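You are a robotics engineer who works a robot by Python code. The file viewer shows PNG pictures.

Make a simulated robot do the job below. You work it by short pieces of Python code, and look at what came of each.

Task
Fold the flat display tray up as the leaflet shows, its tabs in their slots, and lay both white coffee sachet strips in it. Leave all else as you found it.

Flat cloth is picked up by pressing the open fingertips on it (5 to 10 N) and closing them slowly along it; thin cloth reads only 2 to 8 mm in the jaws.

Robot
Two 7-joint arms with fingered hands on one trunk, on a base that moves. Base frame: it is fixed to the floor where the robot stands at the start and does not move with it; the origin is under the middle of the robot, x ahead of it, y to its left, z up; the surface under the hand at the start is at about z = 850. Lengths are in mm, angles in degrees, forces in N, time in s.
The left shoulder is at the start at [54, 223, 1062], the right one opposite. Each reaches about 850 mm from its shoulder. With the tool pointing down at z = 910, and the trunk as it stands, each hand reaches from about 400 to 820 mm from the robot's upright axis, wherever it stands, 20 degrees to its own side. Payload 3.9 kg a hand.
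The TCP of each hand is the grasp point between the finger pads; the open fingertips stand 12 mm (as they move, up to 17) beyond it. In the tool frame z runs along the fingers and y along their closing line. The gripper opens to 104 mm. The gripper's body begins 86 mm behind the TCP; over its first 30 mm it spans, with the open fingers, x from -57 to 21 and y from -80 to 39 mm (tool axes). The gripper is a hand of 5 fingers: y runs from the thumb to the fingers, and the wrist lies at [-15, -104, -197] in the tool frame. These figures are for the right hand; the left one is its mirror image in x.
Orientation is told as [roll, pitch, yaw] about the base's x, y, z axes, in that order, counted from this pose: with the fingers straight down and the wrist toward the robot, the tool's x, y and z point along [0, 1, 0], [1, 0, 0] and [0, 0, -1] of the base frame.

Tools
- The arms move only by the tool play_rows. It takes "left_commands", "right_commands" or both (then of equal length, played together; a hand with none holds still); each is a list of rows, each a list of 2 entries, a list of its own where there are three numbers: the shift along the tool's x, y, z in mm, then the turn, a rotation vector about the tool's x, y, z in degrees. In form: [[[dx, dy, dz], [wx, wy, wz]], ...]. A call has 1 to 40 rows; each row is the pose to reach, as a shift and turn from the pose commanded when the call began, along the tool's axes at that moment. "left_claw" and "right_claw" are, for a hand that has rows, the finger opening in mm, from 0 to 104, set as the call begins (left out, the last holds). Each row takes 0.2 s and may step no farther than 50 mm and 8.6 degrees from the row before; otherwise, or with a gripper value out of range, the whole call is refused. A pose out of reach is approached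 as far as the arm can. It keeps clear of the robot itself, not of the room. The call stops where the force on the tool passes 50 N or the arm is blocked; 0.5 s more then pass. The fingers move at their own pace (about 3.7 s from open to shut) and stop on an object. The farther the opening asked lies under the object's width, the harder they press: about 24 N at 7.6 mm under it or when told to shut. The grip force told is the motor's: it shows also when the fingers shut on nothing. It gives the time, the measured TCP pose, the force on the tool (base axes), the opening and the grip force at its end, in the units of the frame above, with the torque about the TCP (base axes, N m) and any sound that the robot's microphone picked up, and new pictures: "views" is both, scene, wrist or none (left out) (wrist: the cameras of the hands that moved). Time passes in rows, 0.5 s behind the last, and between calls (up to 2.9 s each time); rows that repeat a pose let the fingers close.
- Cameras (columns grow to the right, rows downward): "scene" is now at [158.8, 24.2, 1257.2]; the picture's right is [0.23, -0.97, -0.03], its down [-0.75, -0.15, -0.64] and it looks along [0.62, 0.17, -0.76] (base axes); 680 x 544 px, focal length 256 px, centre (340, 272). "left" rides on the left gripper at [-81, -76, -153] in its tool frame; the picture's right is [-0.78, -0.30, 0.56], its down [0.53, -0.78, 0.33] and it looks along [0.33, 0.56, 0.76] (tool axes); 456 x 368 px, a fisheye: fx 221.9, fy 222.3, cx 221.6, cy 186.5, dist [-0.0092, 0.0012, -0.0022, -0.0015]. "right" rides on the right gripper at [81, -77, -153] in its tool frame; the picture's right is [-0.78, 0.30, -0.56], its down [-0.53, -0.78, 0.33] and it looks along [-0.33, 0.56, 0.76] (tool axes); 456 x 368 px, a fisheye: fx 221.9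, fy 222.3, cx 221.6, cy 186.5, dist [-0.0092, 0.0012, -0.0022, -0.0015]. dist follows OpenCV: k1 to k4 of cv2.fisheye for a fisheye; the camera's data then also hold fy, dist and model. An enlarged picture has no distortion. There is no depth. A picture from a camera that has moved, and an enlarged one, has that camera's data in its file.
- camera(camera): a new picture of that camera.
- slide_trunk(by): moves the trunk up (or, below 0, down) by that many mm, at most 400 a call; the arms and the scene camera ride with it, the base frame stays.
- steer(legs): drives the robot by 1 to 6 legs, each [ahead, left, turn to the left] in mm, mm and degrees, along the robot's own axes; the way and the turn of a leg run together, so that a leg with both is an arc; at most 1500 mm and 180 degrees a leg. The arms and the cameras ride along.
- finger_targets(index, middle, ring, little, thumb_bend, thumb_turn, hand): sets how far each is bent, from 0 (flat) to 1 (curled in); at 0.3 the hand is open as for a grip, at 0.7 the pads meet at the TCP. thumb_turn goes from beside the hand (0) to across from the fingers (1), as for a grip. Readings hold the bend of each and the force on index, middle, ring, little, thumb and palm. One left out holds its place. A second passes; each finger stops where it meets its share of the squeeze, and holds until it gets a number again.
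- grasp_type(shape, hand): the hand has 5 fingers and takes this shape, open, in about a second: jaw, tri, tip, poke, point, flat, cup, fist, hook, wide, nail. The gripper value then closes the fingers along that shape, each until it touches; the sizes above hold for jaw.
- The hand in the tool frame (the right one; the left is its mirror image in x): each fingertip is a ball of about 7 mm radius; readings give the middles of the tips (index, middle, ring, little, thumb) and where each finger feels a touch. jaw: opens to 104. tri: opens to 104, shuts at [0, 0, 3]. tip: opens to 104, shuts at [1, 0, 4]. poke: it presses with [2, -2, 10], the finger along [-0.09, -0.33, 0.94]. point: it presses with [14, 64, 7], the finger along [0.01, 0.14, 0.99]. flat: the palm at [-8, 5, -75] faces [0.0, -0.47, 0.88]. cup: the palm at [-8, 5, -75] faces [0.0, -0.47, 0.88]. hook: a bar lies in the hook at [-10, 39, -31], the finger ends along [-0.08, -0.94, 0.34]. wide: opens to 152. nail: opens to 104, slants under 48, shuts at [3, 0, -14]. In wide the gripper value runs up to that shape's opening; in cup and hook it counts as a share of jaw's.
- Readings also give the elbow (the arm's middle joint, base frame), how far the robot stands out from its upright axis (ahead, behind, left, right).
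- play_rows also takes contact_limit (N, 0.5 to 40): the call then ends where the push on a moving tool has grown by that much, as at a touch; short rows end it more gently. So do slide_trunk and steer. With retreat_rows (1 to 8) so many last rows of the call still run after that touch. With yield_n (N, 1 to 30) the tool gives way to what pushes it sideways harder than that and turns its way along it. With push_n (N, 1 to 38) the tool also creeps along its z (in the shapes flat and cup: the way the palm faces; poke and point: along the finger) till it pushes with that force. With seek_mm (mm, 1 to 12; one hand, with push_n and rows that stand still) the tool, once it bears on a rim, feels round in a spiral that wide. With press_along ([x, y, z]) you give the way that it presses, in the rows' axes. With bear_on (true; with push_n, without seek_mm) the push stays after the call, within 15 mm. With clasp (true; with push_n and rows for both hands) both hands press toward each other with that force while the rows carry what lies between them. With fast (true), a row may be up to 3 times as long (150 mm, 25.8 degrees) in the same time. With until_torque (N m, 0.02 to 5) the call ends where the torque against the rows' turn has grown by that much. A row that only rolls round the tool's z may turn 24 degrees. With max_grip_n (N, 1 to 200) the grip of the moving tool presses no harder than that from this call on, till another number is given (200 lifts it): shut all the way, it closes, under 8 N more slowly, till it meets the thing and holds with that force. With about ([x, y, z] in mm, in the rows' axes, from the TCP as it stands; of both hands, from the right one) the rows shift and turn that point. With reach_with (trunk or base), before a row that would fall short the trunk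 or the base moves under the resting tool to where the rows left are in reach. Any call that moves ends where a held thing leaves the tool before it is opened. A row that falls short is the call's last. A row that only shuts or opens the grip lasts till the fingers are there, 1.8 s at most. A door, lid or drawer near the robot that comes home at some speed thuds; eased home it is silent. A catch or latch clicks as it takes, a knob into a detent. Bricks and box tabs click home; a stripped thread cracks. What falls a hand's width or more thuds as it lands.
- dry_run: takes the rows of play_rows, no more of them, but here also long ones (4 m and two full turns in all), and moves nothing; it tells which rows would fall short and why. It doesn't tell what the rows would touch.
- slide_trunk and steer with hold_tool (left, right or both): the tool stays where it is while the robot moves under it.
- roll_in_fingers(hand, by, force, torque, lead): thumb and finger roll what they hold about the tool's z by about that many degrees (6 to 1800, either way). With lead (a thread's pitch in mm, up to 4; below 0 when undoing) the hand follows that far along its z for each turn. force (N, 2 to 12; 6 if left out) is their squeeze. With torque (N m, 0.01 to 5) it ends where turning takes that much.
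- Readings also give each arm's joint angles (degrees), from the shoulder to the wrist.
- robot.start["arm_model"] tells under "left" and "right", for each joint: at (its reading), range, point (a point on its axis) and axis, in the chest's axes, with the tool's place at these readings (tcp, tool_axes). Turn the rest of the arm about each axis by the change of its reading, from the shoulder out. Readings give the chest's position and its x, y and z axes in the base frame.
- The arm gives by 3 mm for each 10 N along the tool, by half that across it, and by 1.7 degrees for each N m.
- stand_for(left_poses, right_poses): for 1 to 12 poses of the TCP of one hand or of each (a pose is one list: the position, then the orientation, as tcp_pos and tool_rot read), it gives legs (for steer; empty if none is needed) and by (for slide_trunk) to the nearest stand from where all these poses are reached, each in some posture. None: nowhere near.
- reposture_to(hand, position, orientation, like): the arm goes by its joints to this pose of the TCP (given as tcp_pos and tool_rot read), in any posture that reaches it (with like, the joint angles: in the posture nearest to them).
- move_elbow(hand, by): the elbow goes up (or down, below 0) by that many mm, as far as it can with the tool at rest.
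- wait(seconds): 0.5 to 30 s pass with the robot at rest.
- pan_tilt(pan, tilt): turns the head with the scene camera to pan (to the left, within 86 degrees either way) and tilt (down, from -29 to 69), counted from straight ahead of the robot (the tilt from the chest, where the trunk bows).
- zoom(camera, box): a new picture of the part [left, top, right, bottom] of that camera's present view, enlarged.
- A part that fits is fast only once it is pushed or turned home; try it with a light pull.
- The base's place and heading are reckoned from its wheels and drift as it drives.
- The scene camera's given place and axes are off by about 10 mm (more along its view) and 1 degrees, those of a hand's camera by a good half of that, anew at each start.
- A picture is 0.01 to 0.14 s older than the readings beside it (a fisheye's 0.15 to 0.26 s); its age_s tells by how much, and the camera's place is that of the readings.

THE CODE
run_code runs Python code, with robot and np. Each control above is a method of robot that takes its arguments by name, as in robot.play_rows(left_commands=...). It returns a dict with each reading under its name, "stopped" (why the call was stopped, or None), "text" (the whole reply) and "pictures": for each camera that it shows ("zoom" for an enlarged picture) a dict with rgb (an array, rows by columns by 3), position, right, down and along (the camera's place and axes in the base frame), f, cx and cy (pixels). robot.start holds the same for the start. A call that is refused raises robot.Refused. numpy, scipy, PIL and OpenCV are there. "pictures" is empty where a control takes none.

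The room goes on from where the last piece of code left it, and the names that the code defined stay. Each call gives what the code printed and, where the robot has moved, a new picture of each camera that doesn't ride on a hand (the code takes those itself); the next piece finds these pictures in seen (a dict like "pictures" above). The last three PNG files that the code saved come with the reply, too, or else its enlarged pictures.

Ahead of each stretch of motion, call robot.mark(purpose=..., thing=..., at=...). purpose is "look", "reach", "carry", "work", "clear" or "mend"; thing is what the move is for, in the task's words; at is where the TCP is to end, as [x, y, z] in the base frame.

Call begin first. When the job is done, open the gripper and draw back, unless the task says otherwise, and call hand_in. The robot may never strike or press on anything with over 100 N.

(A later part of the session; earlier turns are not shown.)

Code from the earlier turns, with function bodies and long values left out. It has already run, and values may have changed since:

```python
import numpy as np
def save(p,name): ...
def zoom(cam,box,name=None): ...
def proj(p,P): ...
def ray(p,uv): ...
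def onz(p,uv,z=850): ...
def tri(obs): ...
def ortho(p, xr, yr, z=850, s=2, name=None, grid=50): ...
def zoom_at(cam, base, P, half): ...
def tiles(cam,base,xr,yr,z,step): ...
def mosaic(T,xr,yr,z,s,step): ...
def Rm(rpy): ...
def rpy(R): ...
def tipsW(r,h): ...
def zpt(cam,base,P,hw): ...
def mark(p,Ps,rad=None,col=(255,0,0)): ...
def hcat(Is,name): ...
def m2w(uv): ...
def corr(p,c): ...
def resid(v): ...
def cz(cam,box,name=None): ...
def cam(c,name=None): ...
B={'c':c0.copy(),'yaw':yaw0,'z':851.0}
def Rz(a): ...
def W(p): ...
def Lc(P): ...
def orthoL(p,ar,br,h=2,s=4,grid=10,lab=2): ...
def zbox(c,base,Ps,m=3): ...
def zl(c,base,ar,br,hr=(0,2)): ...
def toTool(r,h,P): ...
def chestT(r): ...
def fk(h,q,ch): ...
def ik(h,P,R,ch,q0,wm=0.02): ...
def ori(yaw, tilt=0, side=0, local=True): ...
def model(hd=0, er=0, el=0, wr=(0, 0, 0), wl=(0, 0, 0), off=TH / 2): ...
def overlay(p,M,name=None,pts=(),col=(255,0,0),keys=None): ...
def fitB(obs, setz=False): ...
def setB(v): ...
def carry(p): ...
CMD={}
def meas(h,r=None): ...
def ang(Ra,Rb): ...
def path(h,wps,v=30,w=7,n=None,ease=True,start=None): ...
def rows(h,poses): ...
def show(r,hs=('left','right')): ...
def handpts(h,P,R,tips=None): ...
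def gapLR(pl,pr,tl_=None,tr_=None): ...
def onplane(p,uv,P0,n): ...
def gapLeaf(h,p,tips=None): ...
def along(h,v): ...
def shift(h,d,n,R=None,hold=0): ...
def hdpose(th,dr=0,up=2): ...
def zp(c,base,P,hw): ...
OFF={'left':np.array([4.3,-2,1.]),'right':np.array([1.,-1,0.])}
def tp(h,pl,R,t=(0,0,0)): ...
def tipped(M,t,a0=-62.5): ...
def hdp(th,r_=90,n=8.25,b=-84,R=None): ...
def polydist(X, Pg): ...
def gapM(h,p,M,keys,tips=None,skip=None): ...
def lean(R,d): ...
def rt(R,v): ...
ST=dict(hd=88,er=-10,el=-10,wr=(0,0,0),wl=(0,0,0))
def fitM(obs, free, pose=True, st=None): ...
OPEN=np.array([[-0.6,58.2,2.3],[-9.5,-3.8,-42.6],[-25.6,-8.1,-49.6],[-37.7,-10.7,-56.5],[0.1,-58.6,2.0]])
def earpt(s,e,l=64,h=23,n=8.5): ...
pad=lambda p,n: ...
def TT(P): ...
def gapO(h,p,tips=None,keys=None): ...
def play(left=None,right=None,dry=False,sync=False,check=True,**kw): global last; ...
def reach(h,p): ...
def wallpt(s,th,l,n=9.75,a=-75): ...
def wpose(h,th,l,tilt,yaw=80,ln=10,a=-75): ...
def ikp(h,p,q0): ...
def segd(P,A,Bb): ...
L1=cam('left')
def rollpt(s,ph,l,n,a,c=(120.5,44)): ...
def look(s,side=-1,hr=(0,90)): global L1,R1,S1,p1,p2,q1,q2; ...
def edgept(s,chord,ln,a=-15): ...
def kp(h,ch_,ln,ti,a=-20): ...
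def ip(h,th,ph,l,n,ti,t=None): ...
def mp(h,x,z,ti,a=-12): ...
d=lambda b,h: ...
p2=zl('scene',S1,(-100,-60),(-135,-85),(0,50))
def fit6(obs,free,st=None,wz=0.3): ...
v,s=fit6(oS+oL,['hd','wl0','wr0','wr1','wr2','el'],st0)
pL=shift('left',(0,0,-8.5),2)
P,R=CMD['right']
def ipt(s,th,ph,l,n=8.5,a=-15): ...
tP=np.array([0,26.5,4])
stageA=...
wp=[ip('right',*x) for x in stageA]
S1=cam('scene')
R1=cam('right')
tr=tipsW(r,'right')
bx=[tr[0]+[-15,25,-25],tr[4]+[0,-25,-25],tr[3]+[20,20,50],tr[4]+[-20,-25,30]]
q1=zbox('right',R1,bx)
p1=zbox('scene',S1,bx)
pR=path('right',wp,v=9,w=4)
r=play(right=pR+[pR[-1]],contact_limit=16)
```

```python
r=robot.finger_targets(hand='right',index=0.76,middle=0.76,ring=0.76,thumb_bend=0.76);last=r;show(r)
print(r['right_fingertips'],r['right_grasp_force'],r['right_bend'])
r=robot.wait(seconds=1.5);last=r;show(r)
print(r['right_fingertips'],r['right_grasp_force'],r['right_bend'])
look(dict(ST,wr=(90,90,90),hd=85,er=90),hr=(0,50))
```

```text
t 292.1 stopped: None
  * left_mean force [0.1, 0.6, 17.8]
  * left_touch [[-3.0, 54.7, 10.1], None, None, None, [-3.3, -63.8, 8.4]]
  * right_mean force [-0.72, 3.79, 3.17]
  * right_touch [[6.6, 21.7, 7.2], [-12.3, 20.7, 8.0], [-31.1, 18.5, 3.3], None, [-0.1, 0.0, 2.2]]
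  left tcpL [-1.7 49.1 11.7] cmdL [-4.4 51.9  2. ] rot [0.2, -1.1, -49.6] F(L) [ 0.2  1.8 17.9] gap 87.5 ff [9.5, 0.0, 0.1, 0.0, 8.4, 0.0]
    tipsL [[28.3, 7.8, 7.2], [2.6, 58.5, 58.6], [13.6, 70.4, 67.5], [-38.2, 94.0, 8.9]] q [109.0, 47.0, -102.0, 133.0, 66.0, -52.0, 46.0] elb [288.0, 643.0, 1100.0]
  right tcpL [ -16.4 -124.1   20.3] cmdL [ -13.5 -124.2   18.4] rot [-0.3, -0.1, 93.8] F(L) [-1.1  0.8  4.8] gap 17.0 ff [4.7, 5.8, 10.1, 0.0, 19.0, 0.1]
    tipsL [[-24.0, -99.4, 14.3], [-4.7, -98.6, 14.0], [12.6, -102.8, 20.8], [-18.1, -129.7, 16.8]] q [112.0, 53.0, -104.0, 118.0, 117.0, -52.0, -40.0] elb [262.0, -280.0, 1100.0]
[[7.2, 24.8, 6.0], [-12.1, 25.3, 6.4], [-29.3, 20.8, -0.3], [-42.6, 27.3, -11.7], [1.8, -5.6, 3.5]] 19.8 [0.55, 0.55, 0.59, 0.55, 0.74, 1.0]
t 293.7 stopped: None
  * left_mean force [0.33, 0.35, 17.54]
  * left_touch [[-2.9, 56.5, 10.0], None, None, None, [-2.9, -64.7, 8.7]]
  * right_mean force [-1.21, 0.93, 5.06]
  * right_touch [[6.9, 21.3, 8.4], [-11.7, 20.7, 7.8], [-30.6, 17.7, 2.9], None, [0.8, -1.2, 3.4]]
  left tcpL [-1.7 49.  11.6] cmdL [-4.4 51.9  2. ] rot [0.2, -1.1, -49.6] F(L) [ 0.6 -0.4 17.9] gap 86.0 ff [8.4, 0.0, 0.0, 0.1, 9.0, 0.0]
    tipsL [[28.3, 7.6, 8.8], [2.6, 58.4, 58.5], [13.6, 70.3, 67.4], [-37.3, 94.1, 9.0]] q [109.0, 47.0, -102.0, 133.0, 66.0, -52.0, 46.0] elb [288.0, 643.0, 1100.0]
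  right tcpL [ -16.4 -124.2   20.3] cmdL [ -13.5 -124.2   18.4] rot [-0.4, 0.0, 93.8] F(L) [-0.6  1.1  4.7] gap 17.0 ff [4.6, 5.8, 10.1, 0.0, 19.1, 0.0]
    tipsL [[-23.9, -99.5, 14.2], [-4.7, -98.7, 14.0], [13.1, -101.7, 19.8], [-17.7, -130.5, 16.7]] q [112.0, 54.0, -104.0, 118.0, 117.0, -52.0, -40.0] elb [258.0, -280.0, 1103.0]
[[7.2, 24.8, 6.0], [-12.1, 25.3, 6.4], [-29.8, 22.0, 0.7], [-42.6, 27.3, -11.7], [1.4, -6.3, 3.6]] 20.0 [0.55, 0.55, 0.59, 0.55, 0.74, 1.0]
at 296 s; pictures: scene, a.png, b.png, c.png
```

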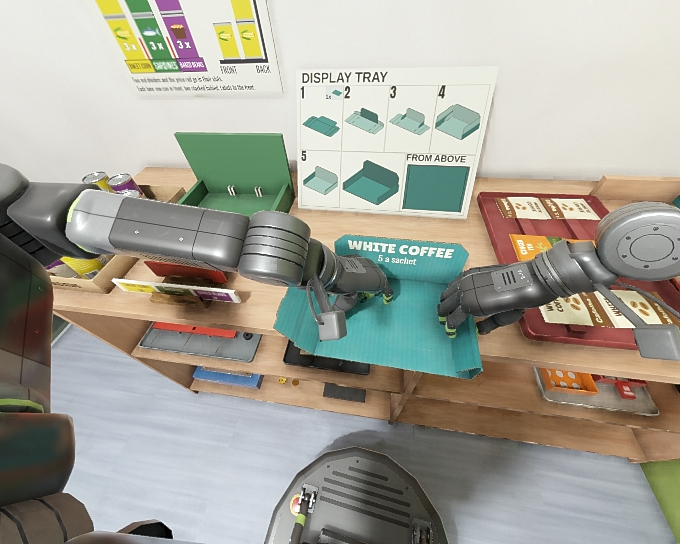

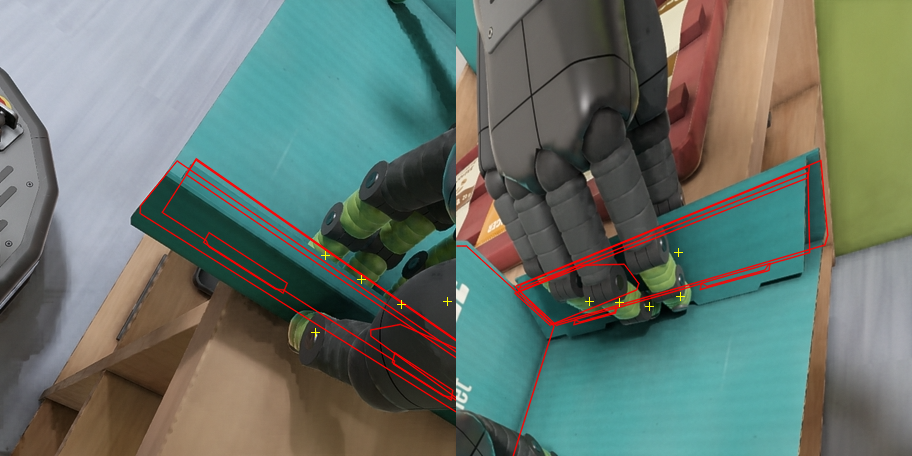

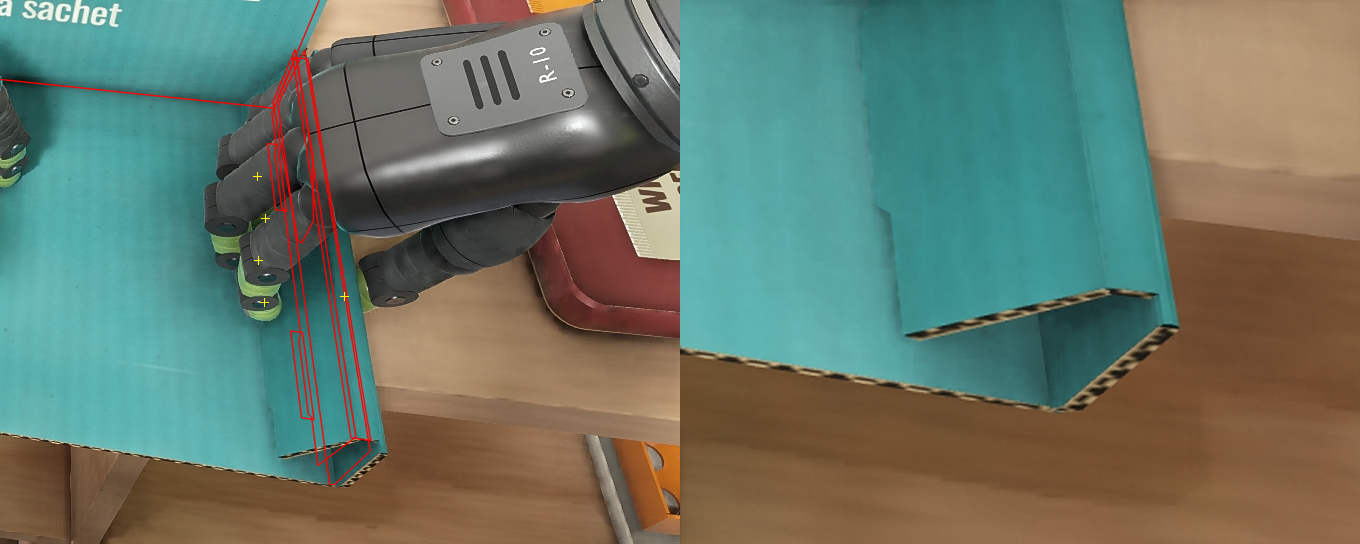

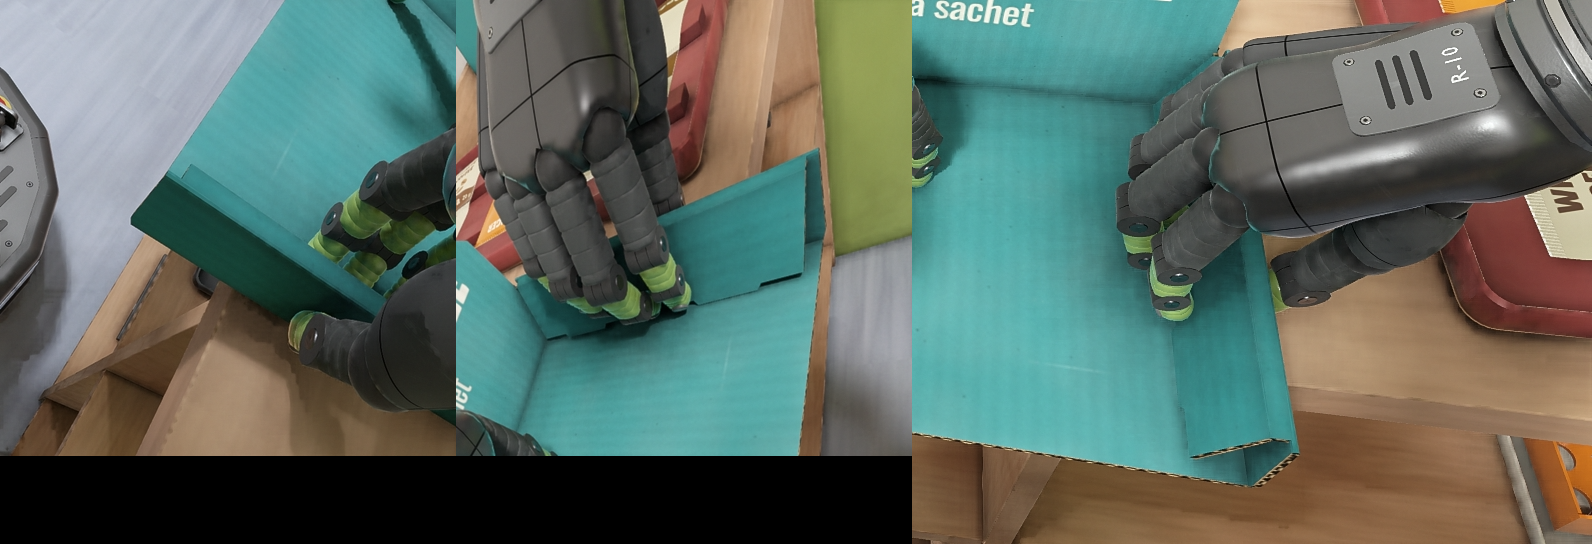

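```python
def about(h,pt,rv,d=(0,0,0)):
    P,R=CMD[h];R2=rt(R,rv);pt=np.array(pt,float)
    return (P+R@pt-R2@pt+Rz(B['yaw'])@np.array(d,float),R2)
g=about('right',(0,0,3),[-9,0,0],(0,0,0.5))
print(Lc(g[0]+g[1]@[0,25,5])-Lc(CMD['right'][0]+CMD['right'][1]@[0,25,5]))
pR=path('right',[g],n=4,ease=False)
r=play(right=pR+[pR[-1]]*4)
print(r['right_fingertips'],r['right_grasp_force'],r['right_bend'],r['right_torque'])
look(dict(ST,wr=(90,90,90),hd=85,er=90),hr=(0,50))
```

```text
[-0.    0.01  4.44]
t 299.5 stopped: None
  * left_mean force [0.27, 1.44, 17.77]
  * left_touch [[-3.0, 56.2, 9.5], None, None, None, [-3.3, -63.7, 8.5]]
  * right_mean force [-2.16, -1.24, 1.67]
  * right_touch [[7.4, 20.8, 6.9], [-12.2, 20.9, 8.0], [-30.3, 19.5, 1.8], None, [1.3, -0.3, 2.4]]
  * right joints allow a turn about the tool's z of [210.0, -160.0]
  left tcpL [-1.1 49.7 11.8] cmdL [-4.4 51.9  2. ] rot [0.2, -1.1, -49.6] F(L) [ 0.3  1.  18.4] gap 86.5 ff [9.4, 0.0, 0.0, 0.0, 8.3, 0.0]
    tipsL [[30.2, 9.1, 8.8], [3.3, 59.0, 58.7], [14.3, 70.9, 67.6], [-36.7, 94.8, 9.2]] q [109.0, 47.0, -102.0, 133.0, 66.0, -52.0, 46.0] elb [288.0, 643.0, 1100.0]
  right tcpL [ -15.8 -126.    19.2] cmdL [ -13.5 -124.7   18.9] rot [0.1, -8.7, 93.9] F(L) [-2.9 -1.3  1.3] gap 15.5 ff [3.5, 3.4, 9.8, 0.0, 20.4, 0.0]
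    tipsL [[-23.6, -99.6, 17.6], [-4.6, -98.8, 17.8], [13.2, -102.4, 21.3], [-16.1, -130.0, 15.9]] q [106.0, 58.0, -100.0, 118.0, 124.0, -49.0, -49.0] elb [241.0, -295.0, 1079.0]
[[7.3, 26.0, 5.6], [-11.7, 26.5, 5.5], [-29.4, 23.2, 1.4], [-42.6, 27.3, -11.7], [0.4, -4.4, 2.7]] 18.4 [0.54, 0.54, 0.58, 0.55, 0.75, 1.0] [-0.1, 0.01, 0.35]
at 301 s; pictures: scene, a.png, b.png, c.png
```

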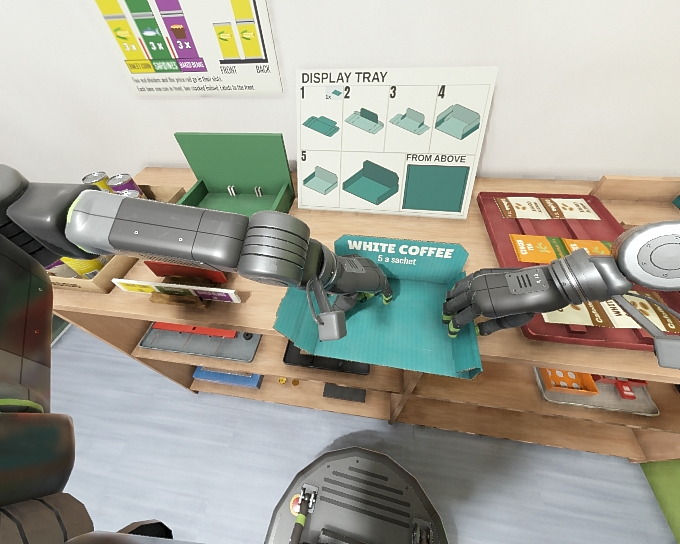

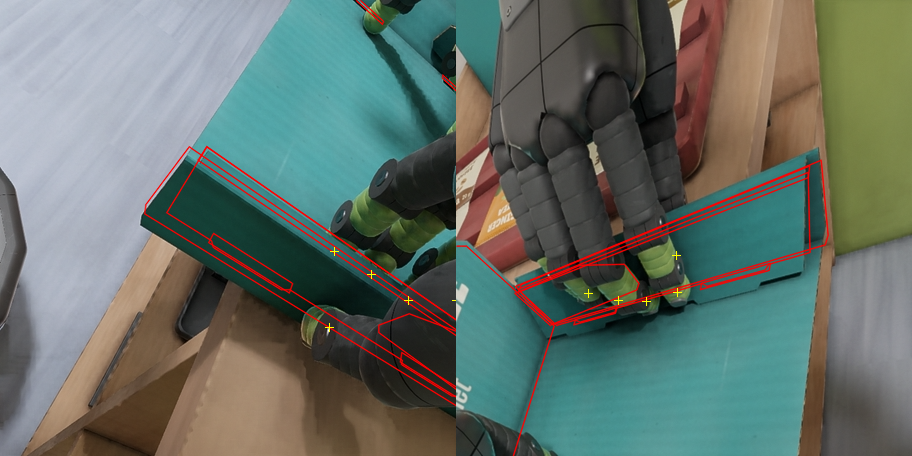

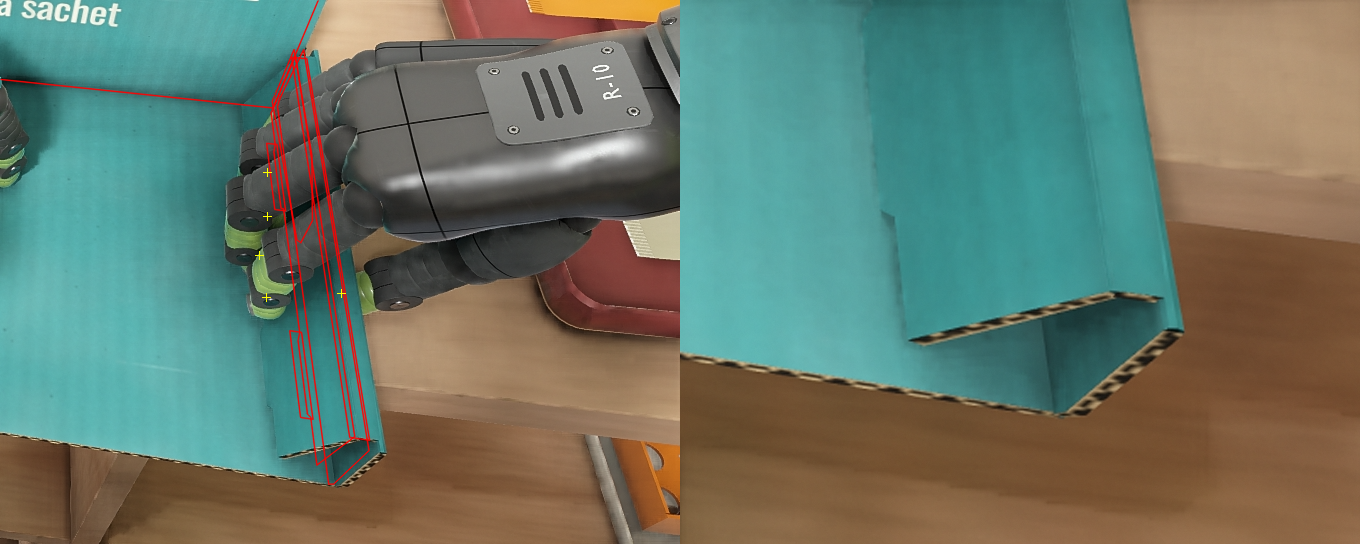

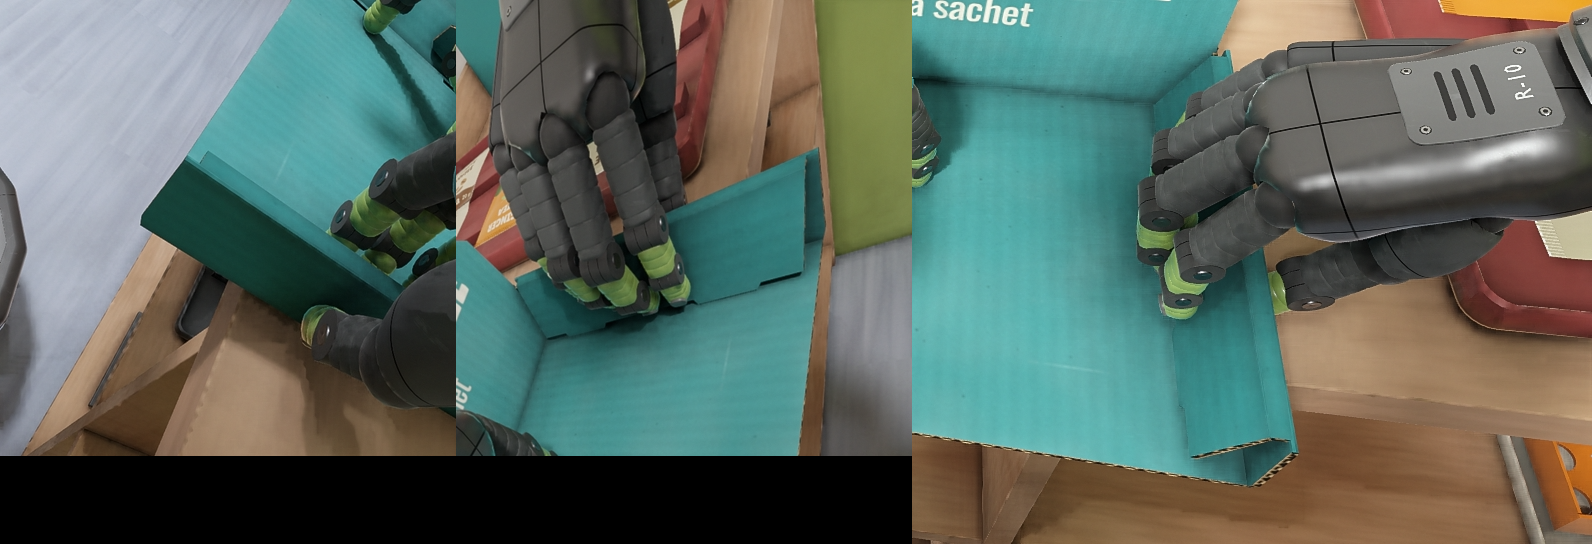

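```python
qa=zl('left',L1,(-92,-50),(-110,-90),(0,12));qb=zl('left',L1,(45,95),(-110,-90),(0,12));qc=zl('left',L1,(70,100),(-128,-110),(25,50))
hcat([overlay(q,{}) for q in(qa,qb,qc)],'a.png')
pa=zl('scene',S1,(-95,-55),(-128,-92),(0,42));pb=zl('scene',S1,(55,100),(-128,-92),(0,48))
hcat([overlay(q,{}) for q in(pa,pb)],'b.png')
ra=zl('right',R1,(-100,-70),(-128,-92),(0,45));hcat([overlay(ra,{}),overlay(R1,{}),overlay(L1,{})],'c.png')
```

```text
at 305 s; pictures: a.png, b.png, c.png
```

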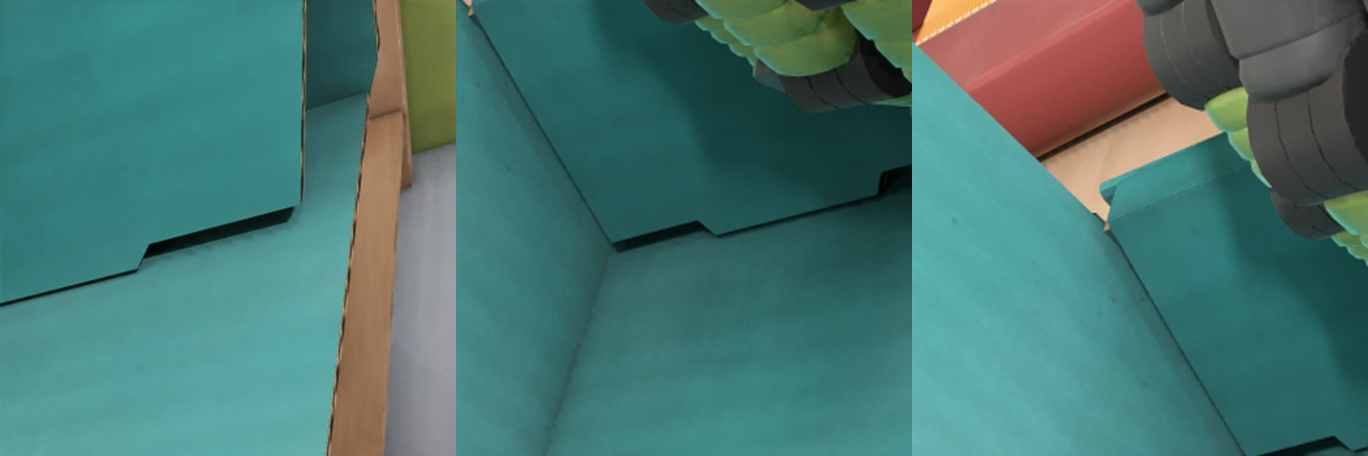

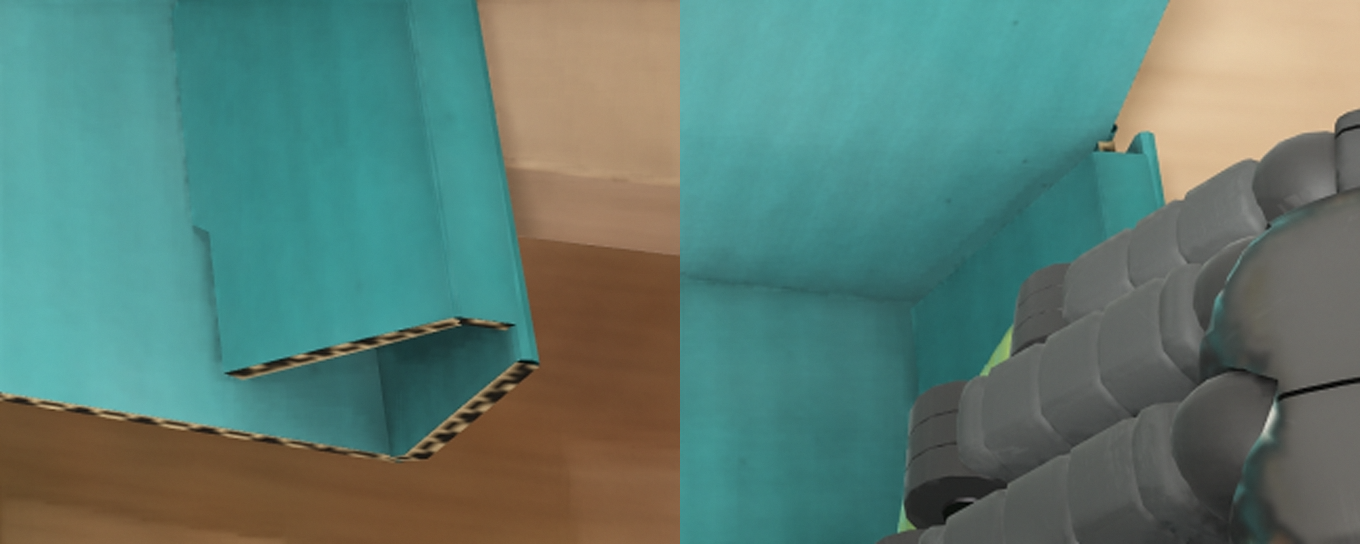

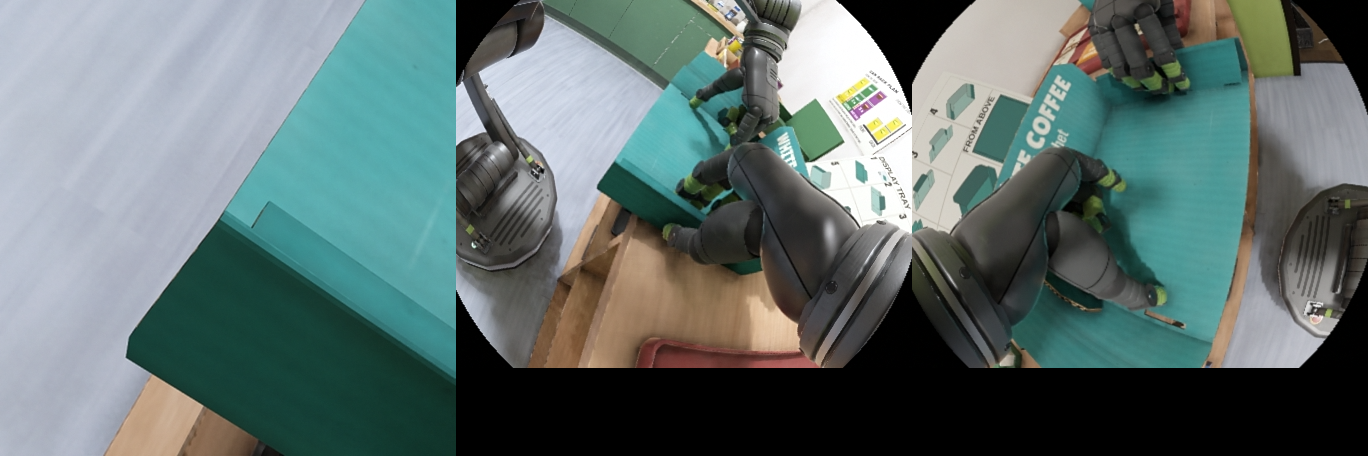

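```python
r=robot.finger_targets(hand='right',thumb_bend=0.62);last=r;show(r,['right']);print(r['right_fingertips'],r['right_bend'])
tF=np.mean(np.array(r['right_fingertips'])[:2],0);tF[0]=0
g=about('right',tF,[32,0,0],(0,1.5,-4.2))
print(Lc(g[0]+g[1]@tF),Lc(g[0]+g[1]@[0,-19,3]))
pR=path('right',[g],n=6)
r=play(right=pR+[pR[-1]]*2)
print(r['right_fingertips'],r['right_grasp_force'],r['right_bend'],r['right_torque'])
r=robot.finger_targets(hand='right',index=0.85,middle=0.85,ring=0.85,thumb_bend=0.85);last=r;show(r)
r=robot.wait(seconds=1.5);last=r;show(r)
print(r['right_fingertips'],r['right_grasp_force'],r['right_bend'],r['right_torque'])
look(dict(ST,wr=(90,90,90),hd=85,er=90),hr=(0,50))
```

```text
t 308.7 stopped: None
  * left_mean force [0.12, 0.42, 18.23]
  * left_touch [[-2.3, 58.0, 10.0], None, None, None, [-3.1, -64.9, 8.7]]
  * right_mean force [-1.78, 2.88, 0.58]
  * right_touch [[7.4, 19.6, 6.9], [-12.0, 19.9, 8.5], [-30.1, 18.5, 1.7], None, None]
  right tcpL [ -15.4 -124.1   18.3] cmdL [ -13.5 -124.7   18.9] rot [-0.1, -9.0, 93.3] F(L) [-2.1  3.2  0.6] gap 22.0 ff [0.7, 1.0, 1.4, 0.0, 0.1, 0.0]
    tipsL [[-22.2, -98.7, 16.4], [-3.8, -98.6, 15.6], [13.8, -100.8, 20.6], [-14.9, -134.0, 14.2]] q [106.0, 58.0, -101.0, 118.0, 124.0, -48.0, -48.0] elb [241.0, -295.0, 1079.0]
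[[6.6, 24.9, 5.9], [-11.8, 24.7, 6.7], [-29.4, 23.2, 1.4], [-42.6, 27.3, -11.7], [-0.4, -10.4, 2.5]] [0.54, 0.54, 0.57, 0.56, 0.65, 1.0]
[-13.5  -97.7   12.35] [ -13.5  -136.73   32.5 ]
t 311.1 stopped: None
  * left_mean force [0.06, 0.95, 17.73]
  * left_touch [[-3.0, 56.5, 10.3], None, None, None, [-2.8, -64.4, 8.0]]
  * right_mean force [-1.36, -0.31, 0.16]
  * right_touch [[6.2, 22.2, 9.9], [-11.9, 23.1, 11.1], None, None, [1.3, -8.9, -2.9]]
  * right joints allow a turn about the tool's z of [160.0, -150.0]
  left tcpL [-0.5 49.8 11.8] cmdL [-4.4 51.9  2. ] rot [0.3, -1.1, -49.7] F(L) [-0.3  1.2 17.4] gap 86.9 ff [9.7, 0.0, 0.1, 0.0, 7.9, 0.1]
    tipsL [[29.7, 8.5, 8.6], [3.7, 59.1, 58.8], [14.7, 71.0, 67.6], [-38.1, 94.9, 10.8]] q [109.0, 47.0, -102.0, 132.0, 65.0, -52.0, 46.0] elb [288.0, 649.0, 1100.0]
  right tcpL [ -14.8 -120.    29. ] cmdL [ -13.5 -118.1   27.8] rot [-0.1, 22.9, 93.0] F(L) [-1.  -0.3  1.2] gap 24.6 ff [1.3, 2.4, 0.0, 0.0, 4.3, 0.0]
    tipsL [[-21.9, -98.7, 12.3], [-2.7, -99.1, 12.5], [15.3, -99.9, 19.1], [-16.2, -133.2, 31.4]] q [122.0, 37.0, -110.0, 116.0, 109.0, -64.0, -21.0] elb [307.0, -208.0, 1164.0]
[[7.1, 26.1, 7.1], [-12.1, 25.6, 7.1], [-30.1, 22.3, 1.4], [-42.6, 27.3, -11.7], [1.4, -13.1, 2.9]] 4.3 [0.54, 0.54, 0.59, 0.56, 0.66, 1.0] [0.13, 0.04, 0.07]
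t 312.4 stopped: None
  * left_mean force [-0.88, 1.3, 18.27]
  * left_touch [[-2.5, 55.6, 9.3], None, None, None, [-2.9, -63.8, 7.9]]
  * right_mean force [0.43, -2.54, 1.15]
  * right_touch [[7.1, 17.3, 9.6], [-14.1, 20.1, 12.1], [-32.2, 16.2, 6.3], None, [2.2, -3.6, -0.5]]
  left tcpL [-0.9 49.7 11.8] cmdL [-4.4 51.9  2. ] rot [0.3, -1.1, -49.8] F(L) [-1.3  2.9 18.5] gap 86.6 ff [10.4, 0.0, 0.0, 0.1, 7.5, 0.0]
    tipsL [[29.4, 9.4, 8.9], [3.4, 59.0, 58.8], [14.5, 70.8, 67.6], [-37.2, 95.3, 9.6]] q [109.0, 48.0, -102.0, 132.0, 65.0, -52.0, 45.0] elb [288.0, 646.0, 1103.0]
  right tcpL [ -16.3 -121.2   28.3] cmdL [ -13.5 -118.1   27.8] rot [0.0, 23.1, 93.4] F(L) [ 1.3 -5.9  1.2] gap 16.5 ff [3.2, 5.3, 7.1, 0.0, 18.7, 0.0]
    tipsL [[-23.1, -104.3, 14.3], [-3.7, -102.9, 12.7], [12.6, -104.3, 21.1], [-18.0, -128.8, 30.2]] q [122.0, 37.0, -110.0, 116.0, 109.0, -64.0, -21.0] elb [307.0, -208.0, 1166.0]
t 314.0 stopped: None
  * left_mean force [-1.15, 2.13, 18.24]
  * left_touch [[-3.4, 55.5, 9.5], None, None, None, [-2.9, -64.3, 7.9]]
  * right_mean force [0.67, -6.58, 1.27]
  * right_touch [[6.9, 17.6, 9.8], [-13.6, 18.3, 10.6], [-32.3, 15.0, 5.9], None, [1.9, -4.7, -0.7]]
  left tcpL [-0.7 49.7 11.8] cmdL [-4.4 51.9  2. ] rot [0.3, -1.2, -49.7] F(L) [-1.5  2.2 18. ] gap 87.3 ff [10.7, 0.0, 0.0, 0.0, 7.6, 0.0]
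    tipsL [[30.0, 8.6, 7.5], [3.6, 59.1, 58.8], [14.6, 71.0, 67.6], [-37.1, 94.5, 9.6]] q [109.0, 48.0, -102.0, 133.0, 65.0, -52.0, 46.0] elb [288.0, 646.0, 1103.0]
  right tcpL [ -16.2 -121.5   28.3] cmdL [ -13.5 -118.1   27.8] rot [0.0, 23.2, 93.4] F(L) [ 0.3 -6.8  1.3] gap 15.4 ff [2.5, 3.0, 5.2, 0.0, 18.5, 0.0]
    tipsL [[-23.0, -104.6, 14.3], [-4.0, -103.6, 13.6], [12.7, -104.6, 21.1], [-17.9, -129.1, 30.2]] q [122.0, 37.0, -110.0, 116.0, 109.0, -64.0, -21.0] elb [307.0, -208.0, 1166.0]
[[6.7, 21.1, 6.2], [-12.3, 22.1, 6.5], [-29.0, 18.1, 0.1], [-42.6, 27.3, -11.7], [1.8, -7.7, 1.2]] 14.8 [0.57, 0.57, 0.62, 0.56, 0.64, 1.0] [0.15, 0.05, 0.2]
at 316 s; pictures: scene, a.png, b.png, c.png
```

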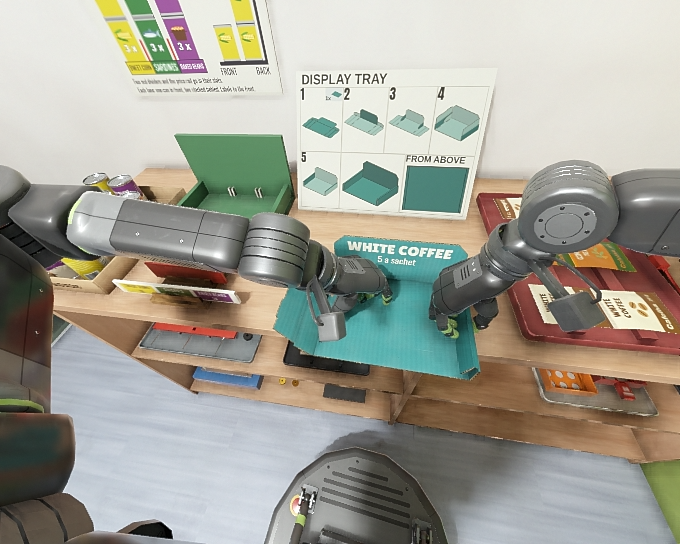

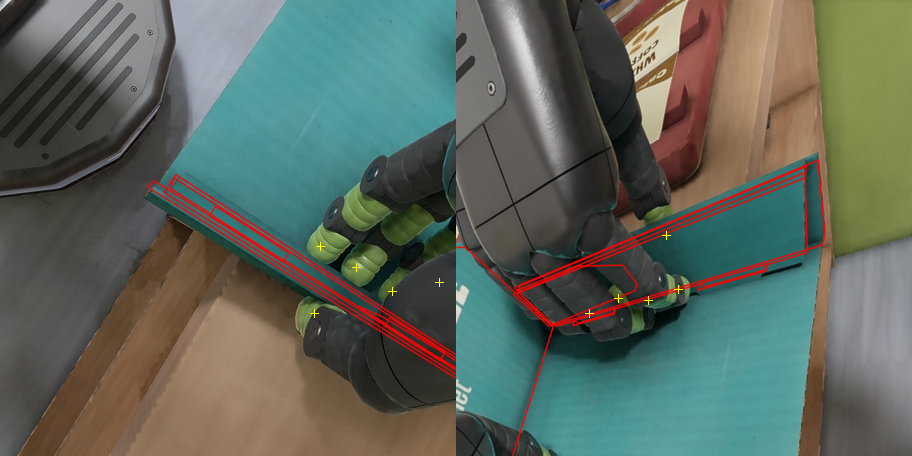

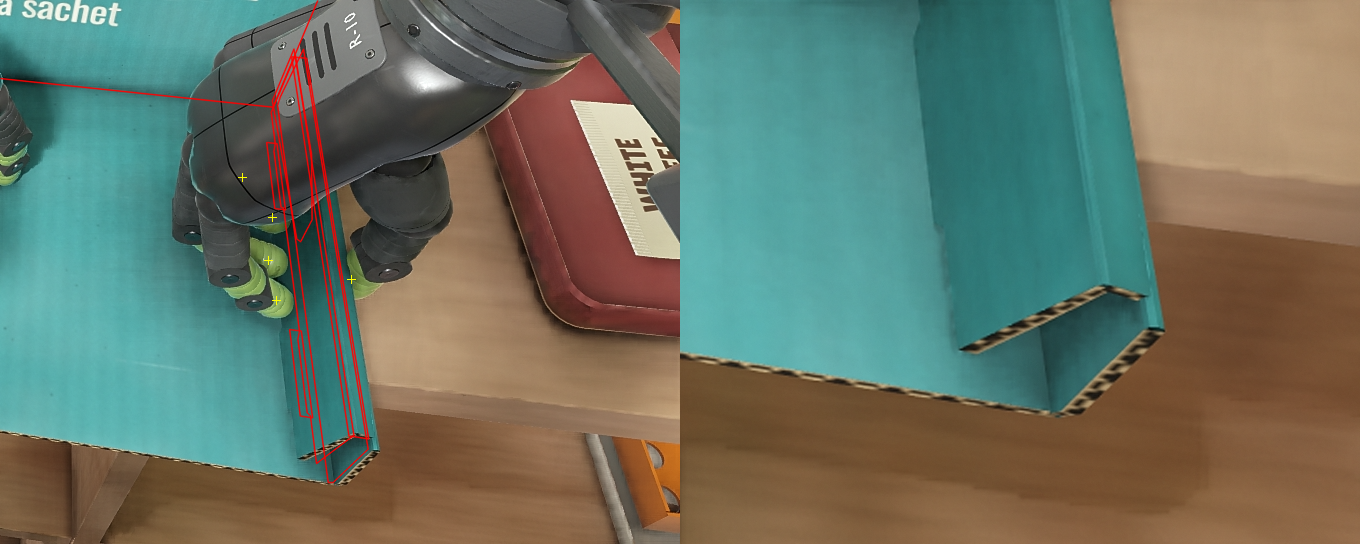

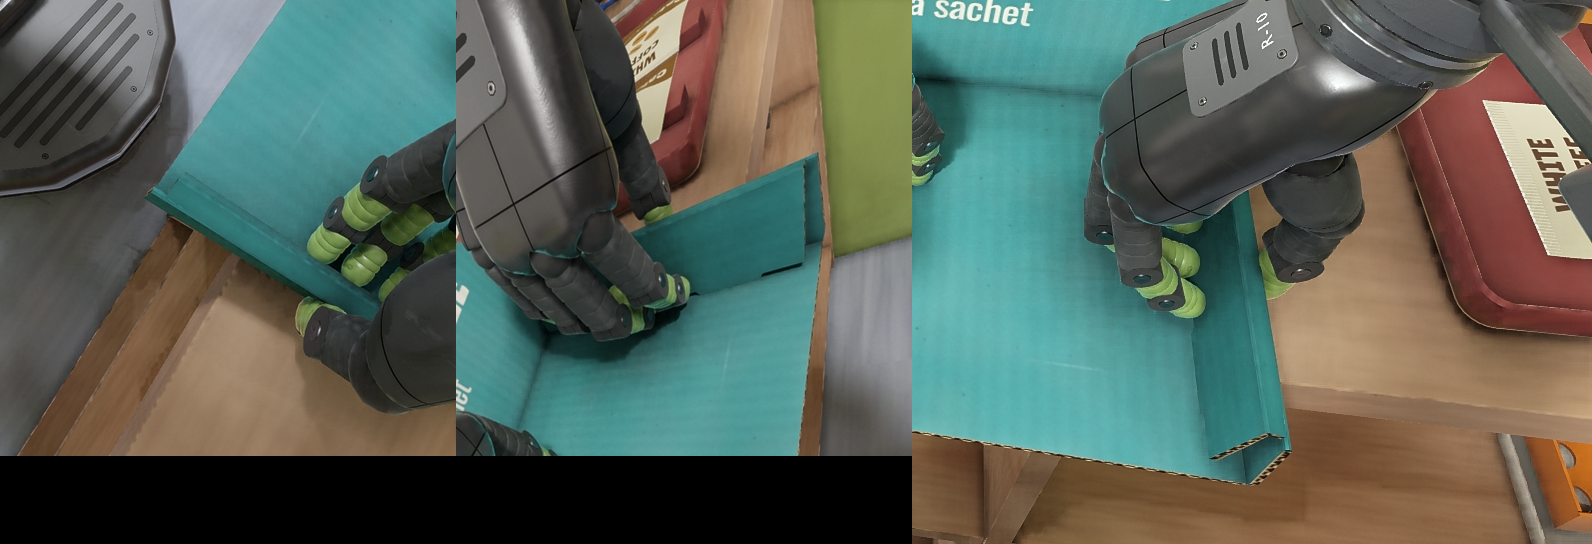

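```python
def sq(h):
    global last
    r=robot.finger_targets(hand=h,index=0.85,middle=0.85,ring=0.85,thumb_bend=0.85);last=r;show(r,[h])
    print(r[h+'_fingertips'],r[h+'_grasp_force'],r[h+'_bend'],r[h+'_torque']);return r
r=sq('right')
look(dict(ST,wr=(90,90,90),hd=85,er=90),hr=(0,50))
```

```text
t 319.0 stopped: None
  * left_mean force [-0.31, 1.32, 17.96]
  * left_touch [[-2.9, 56.3, 10.7], None, None, None, [-3.1, -63.7, 8.1]]
  * right_mean force [-0.05, -3.65, 2.64]
  * right_touch [[6.8, 13.6, 10.4], [-11.7, 13.0, 9.9], [-32.1, 9.1, 4.9], None, [1.0, -8.5, -4.3]]
  right tcpL [ -16.6 -118.6   29.9] cmdL [ -13.5 -118.1   27.8] rot [0.0, 23.0, 93.2] F(L) [-0.6 -1.5  3.4] gap 14.1 ff [2.7, 2.7, 2.9, 0.0, 10.8, 0.0]
    tipsL [[-23.6, -105.4, 16.5], [-5.2, -106.3, 16.5], [10.9, -106.6, 27.1], [-17.8, -130.6, 30.9]] q [122.0, 37.0, -110.0, 116.0, 110.0, -64.0, -21.0] elb [308.0, -210.0, 1165.0]
[[6.9, 17.4, 7.2], [-11.5, 16.5, 7.5], [-27.6, 12.0, -2.1], [-42.6, 27.3, -11.7], [1.2, -11.5, 3.8]] 9.7 [0.59, 0.6, 0.68, 0.56, 0.69, 1.0] [0.14, 0.04, 0.14]
at 321 s; pictures: scene, a.png, b.png, c.png
```

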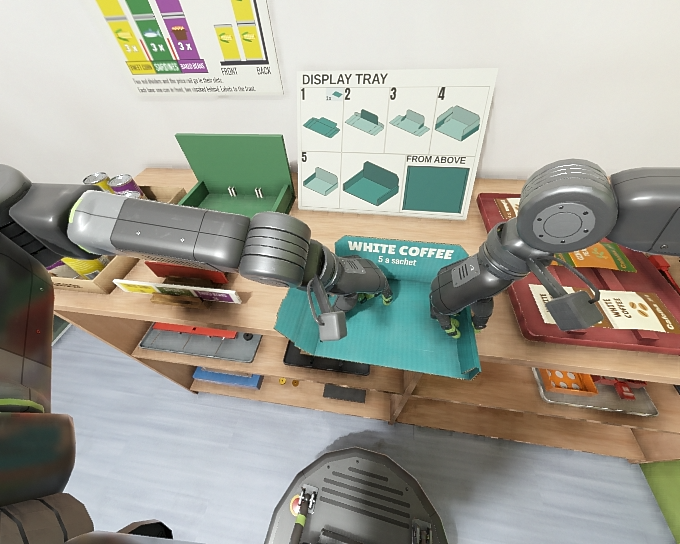

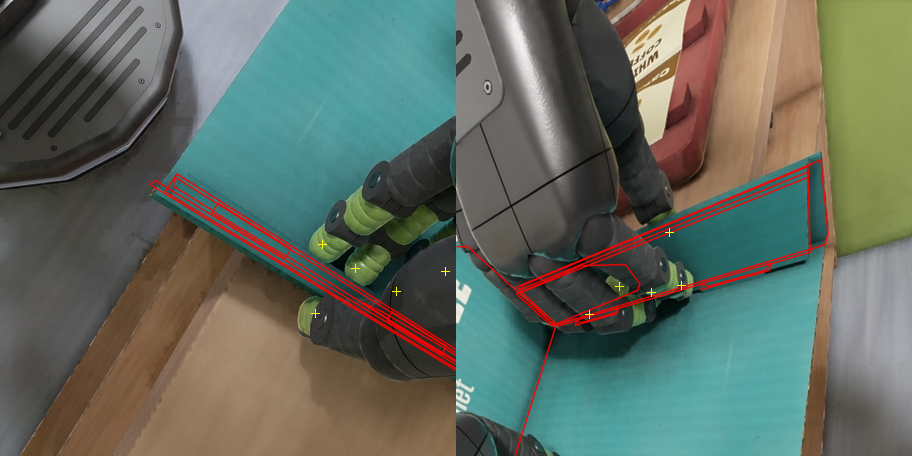

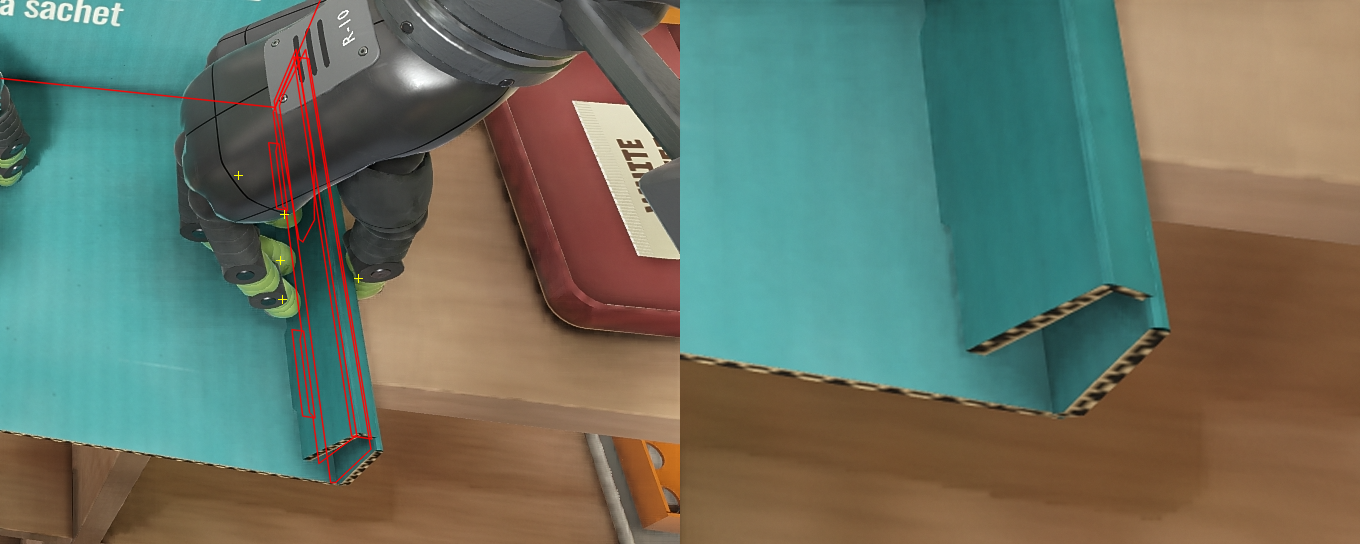

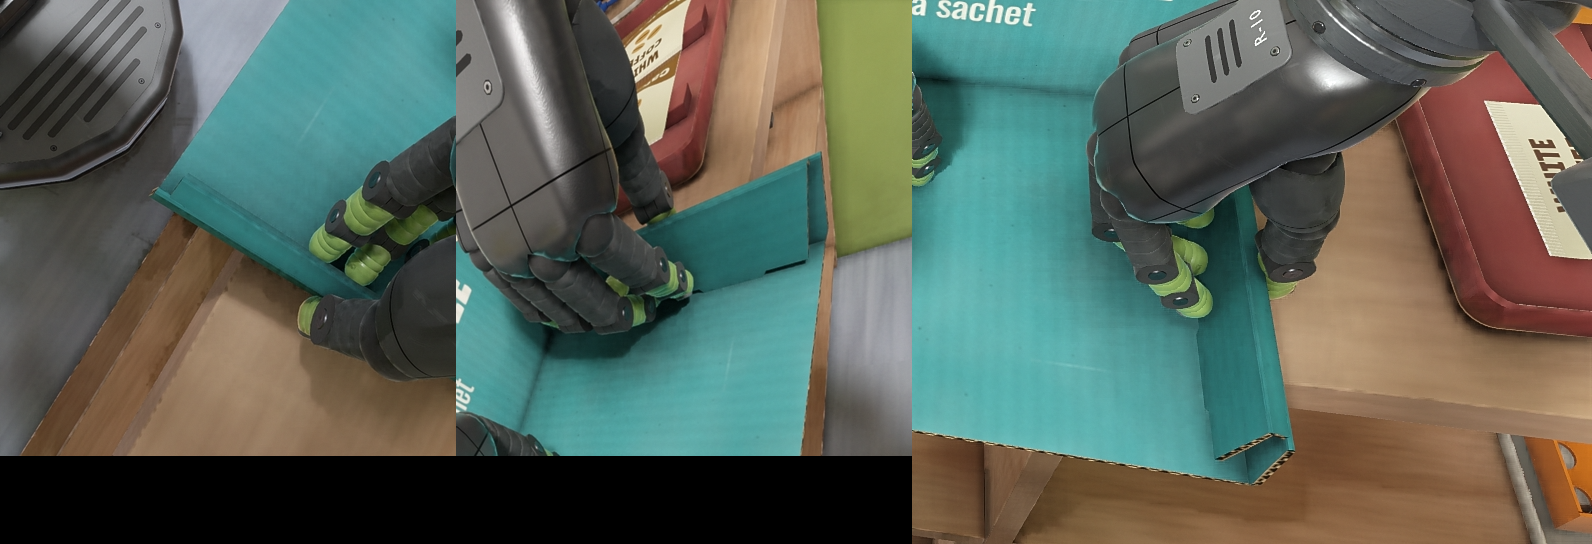

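```python
r=robot.wait(seconds=1);last=r;show(r,['right']);print(r['right_fingertips'],r['right_grasp_force'],r['right_bend'],r['right_torque'])
def prof(side,name='a.png'):
    global S1,p2
    S1=cam('scene');sg=tuple(sorted((side*92,side*130)))
    p2=zl('scene',S1,(-97,-62),sg,(0,46));overlay(p2,{},name)
def ppt(uv,a): return Lc(onplane(p2,uv,W((a,0,0)),Rz(B['yaw'])[:,0])).round(1)
prof(-1)
```

```text
t 324.0 stopped: None
  * left_mean force [-0.69, 1.02, 18.2]
  * left_touch [[-3.4, 57.5, 9.5], None, None, None, [-3.0, -62.5, 8.4]]
  * right_mean force [-0.44, 0.37, 3.19]
  * right_touch [[6.9, 11.3, 10.1], [-11.9, 11.3, 9.5], [-32.2, 7.4, 3.4], None, [1.8, -11.3, -9.4]]
  right tcpL [ -15.9 -118.3   31.2] cmdL [ -13.5 -118.1   27.8] rot [0.0, 22.8, 93.3] F(L) [-0.3  0.9  3.1] gap 14.5 ff [1.4, 3.4, 4.7, 0.1, 9.9, 0.1]
    tipsL [[-23.3, -106.2, 18.9], [-3.6, -106.9, 17.4], [12.9, -108.0, 30.0], [-16.7, -132.2, 31.3]] q [122.0, 37.0, -110.0, 116.0, 110.0, -64.0, -21.0] elb [309.0, -210.0, 1162.0]
[[7.3, 16.0, 6.6], [-12.4, 15.8, 8.3], [-28.9, 9.8, -2.8], [-42.6, 27.3, -11.7], [0.9, -12.8, 5.3]] 10.1 [0.59, 0.6, 0.7, 0.56, 0.71, 1.0] [0.18, 0.05, 0.18]
at 325 s; pictures: scene, a.png
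```

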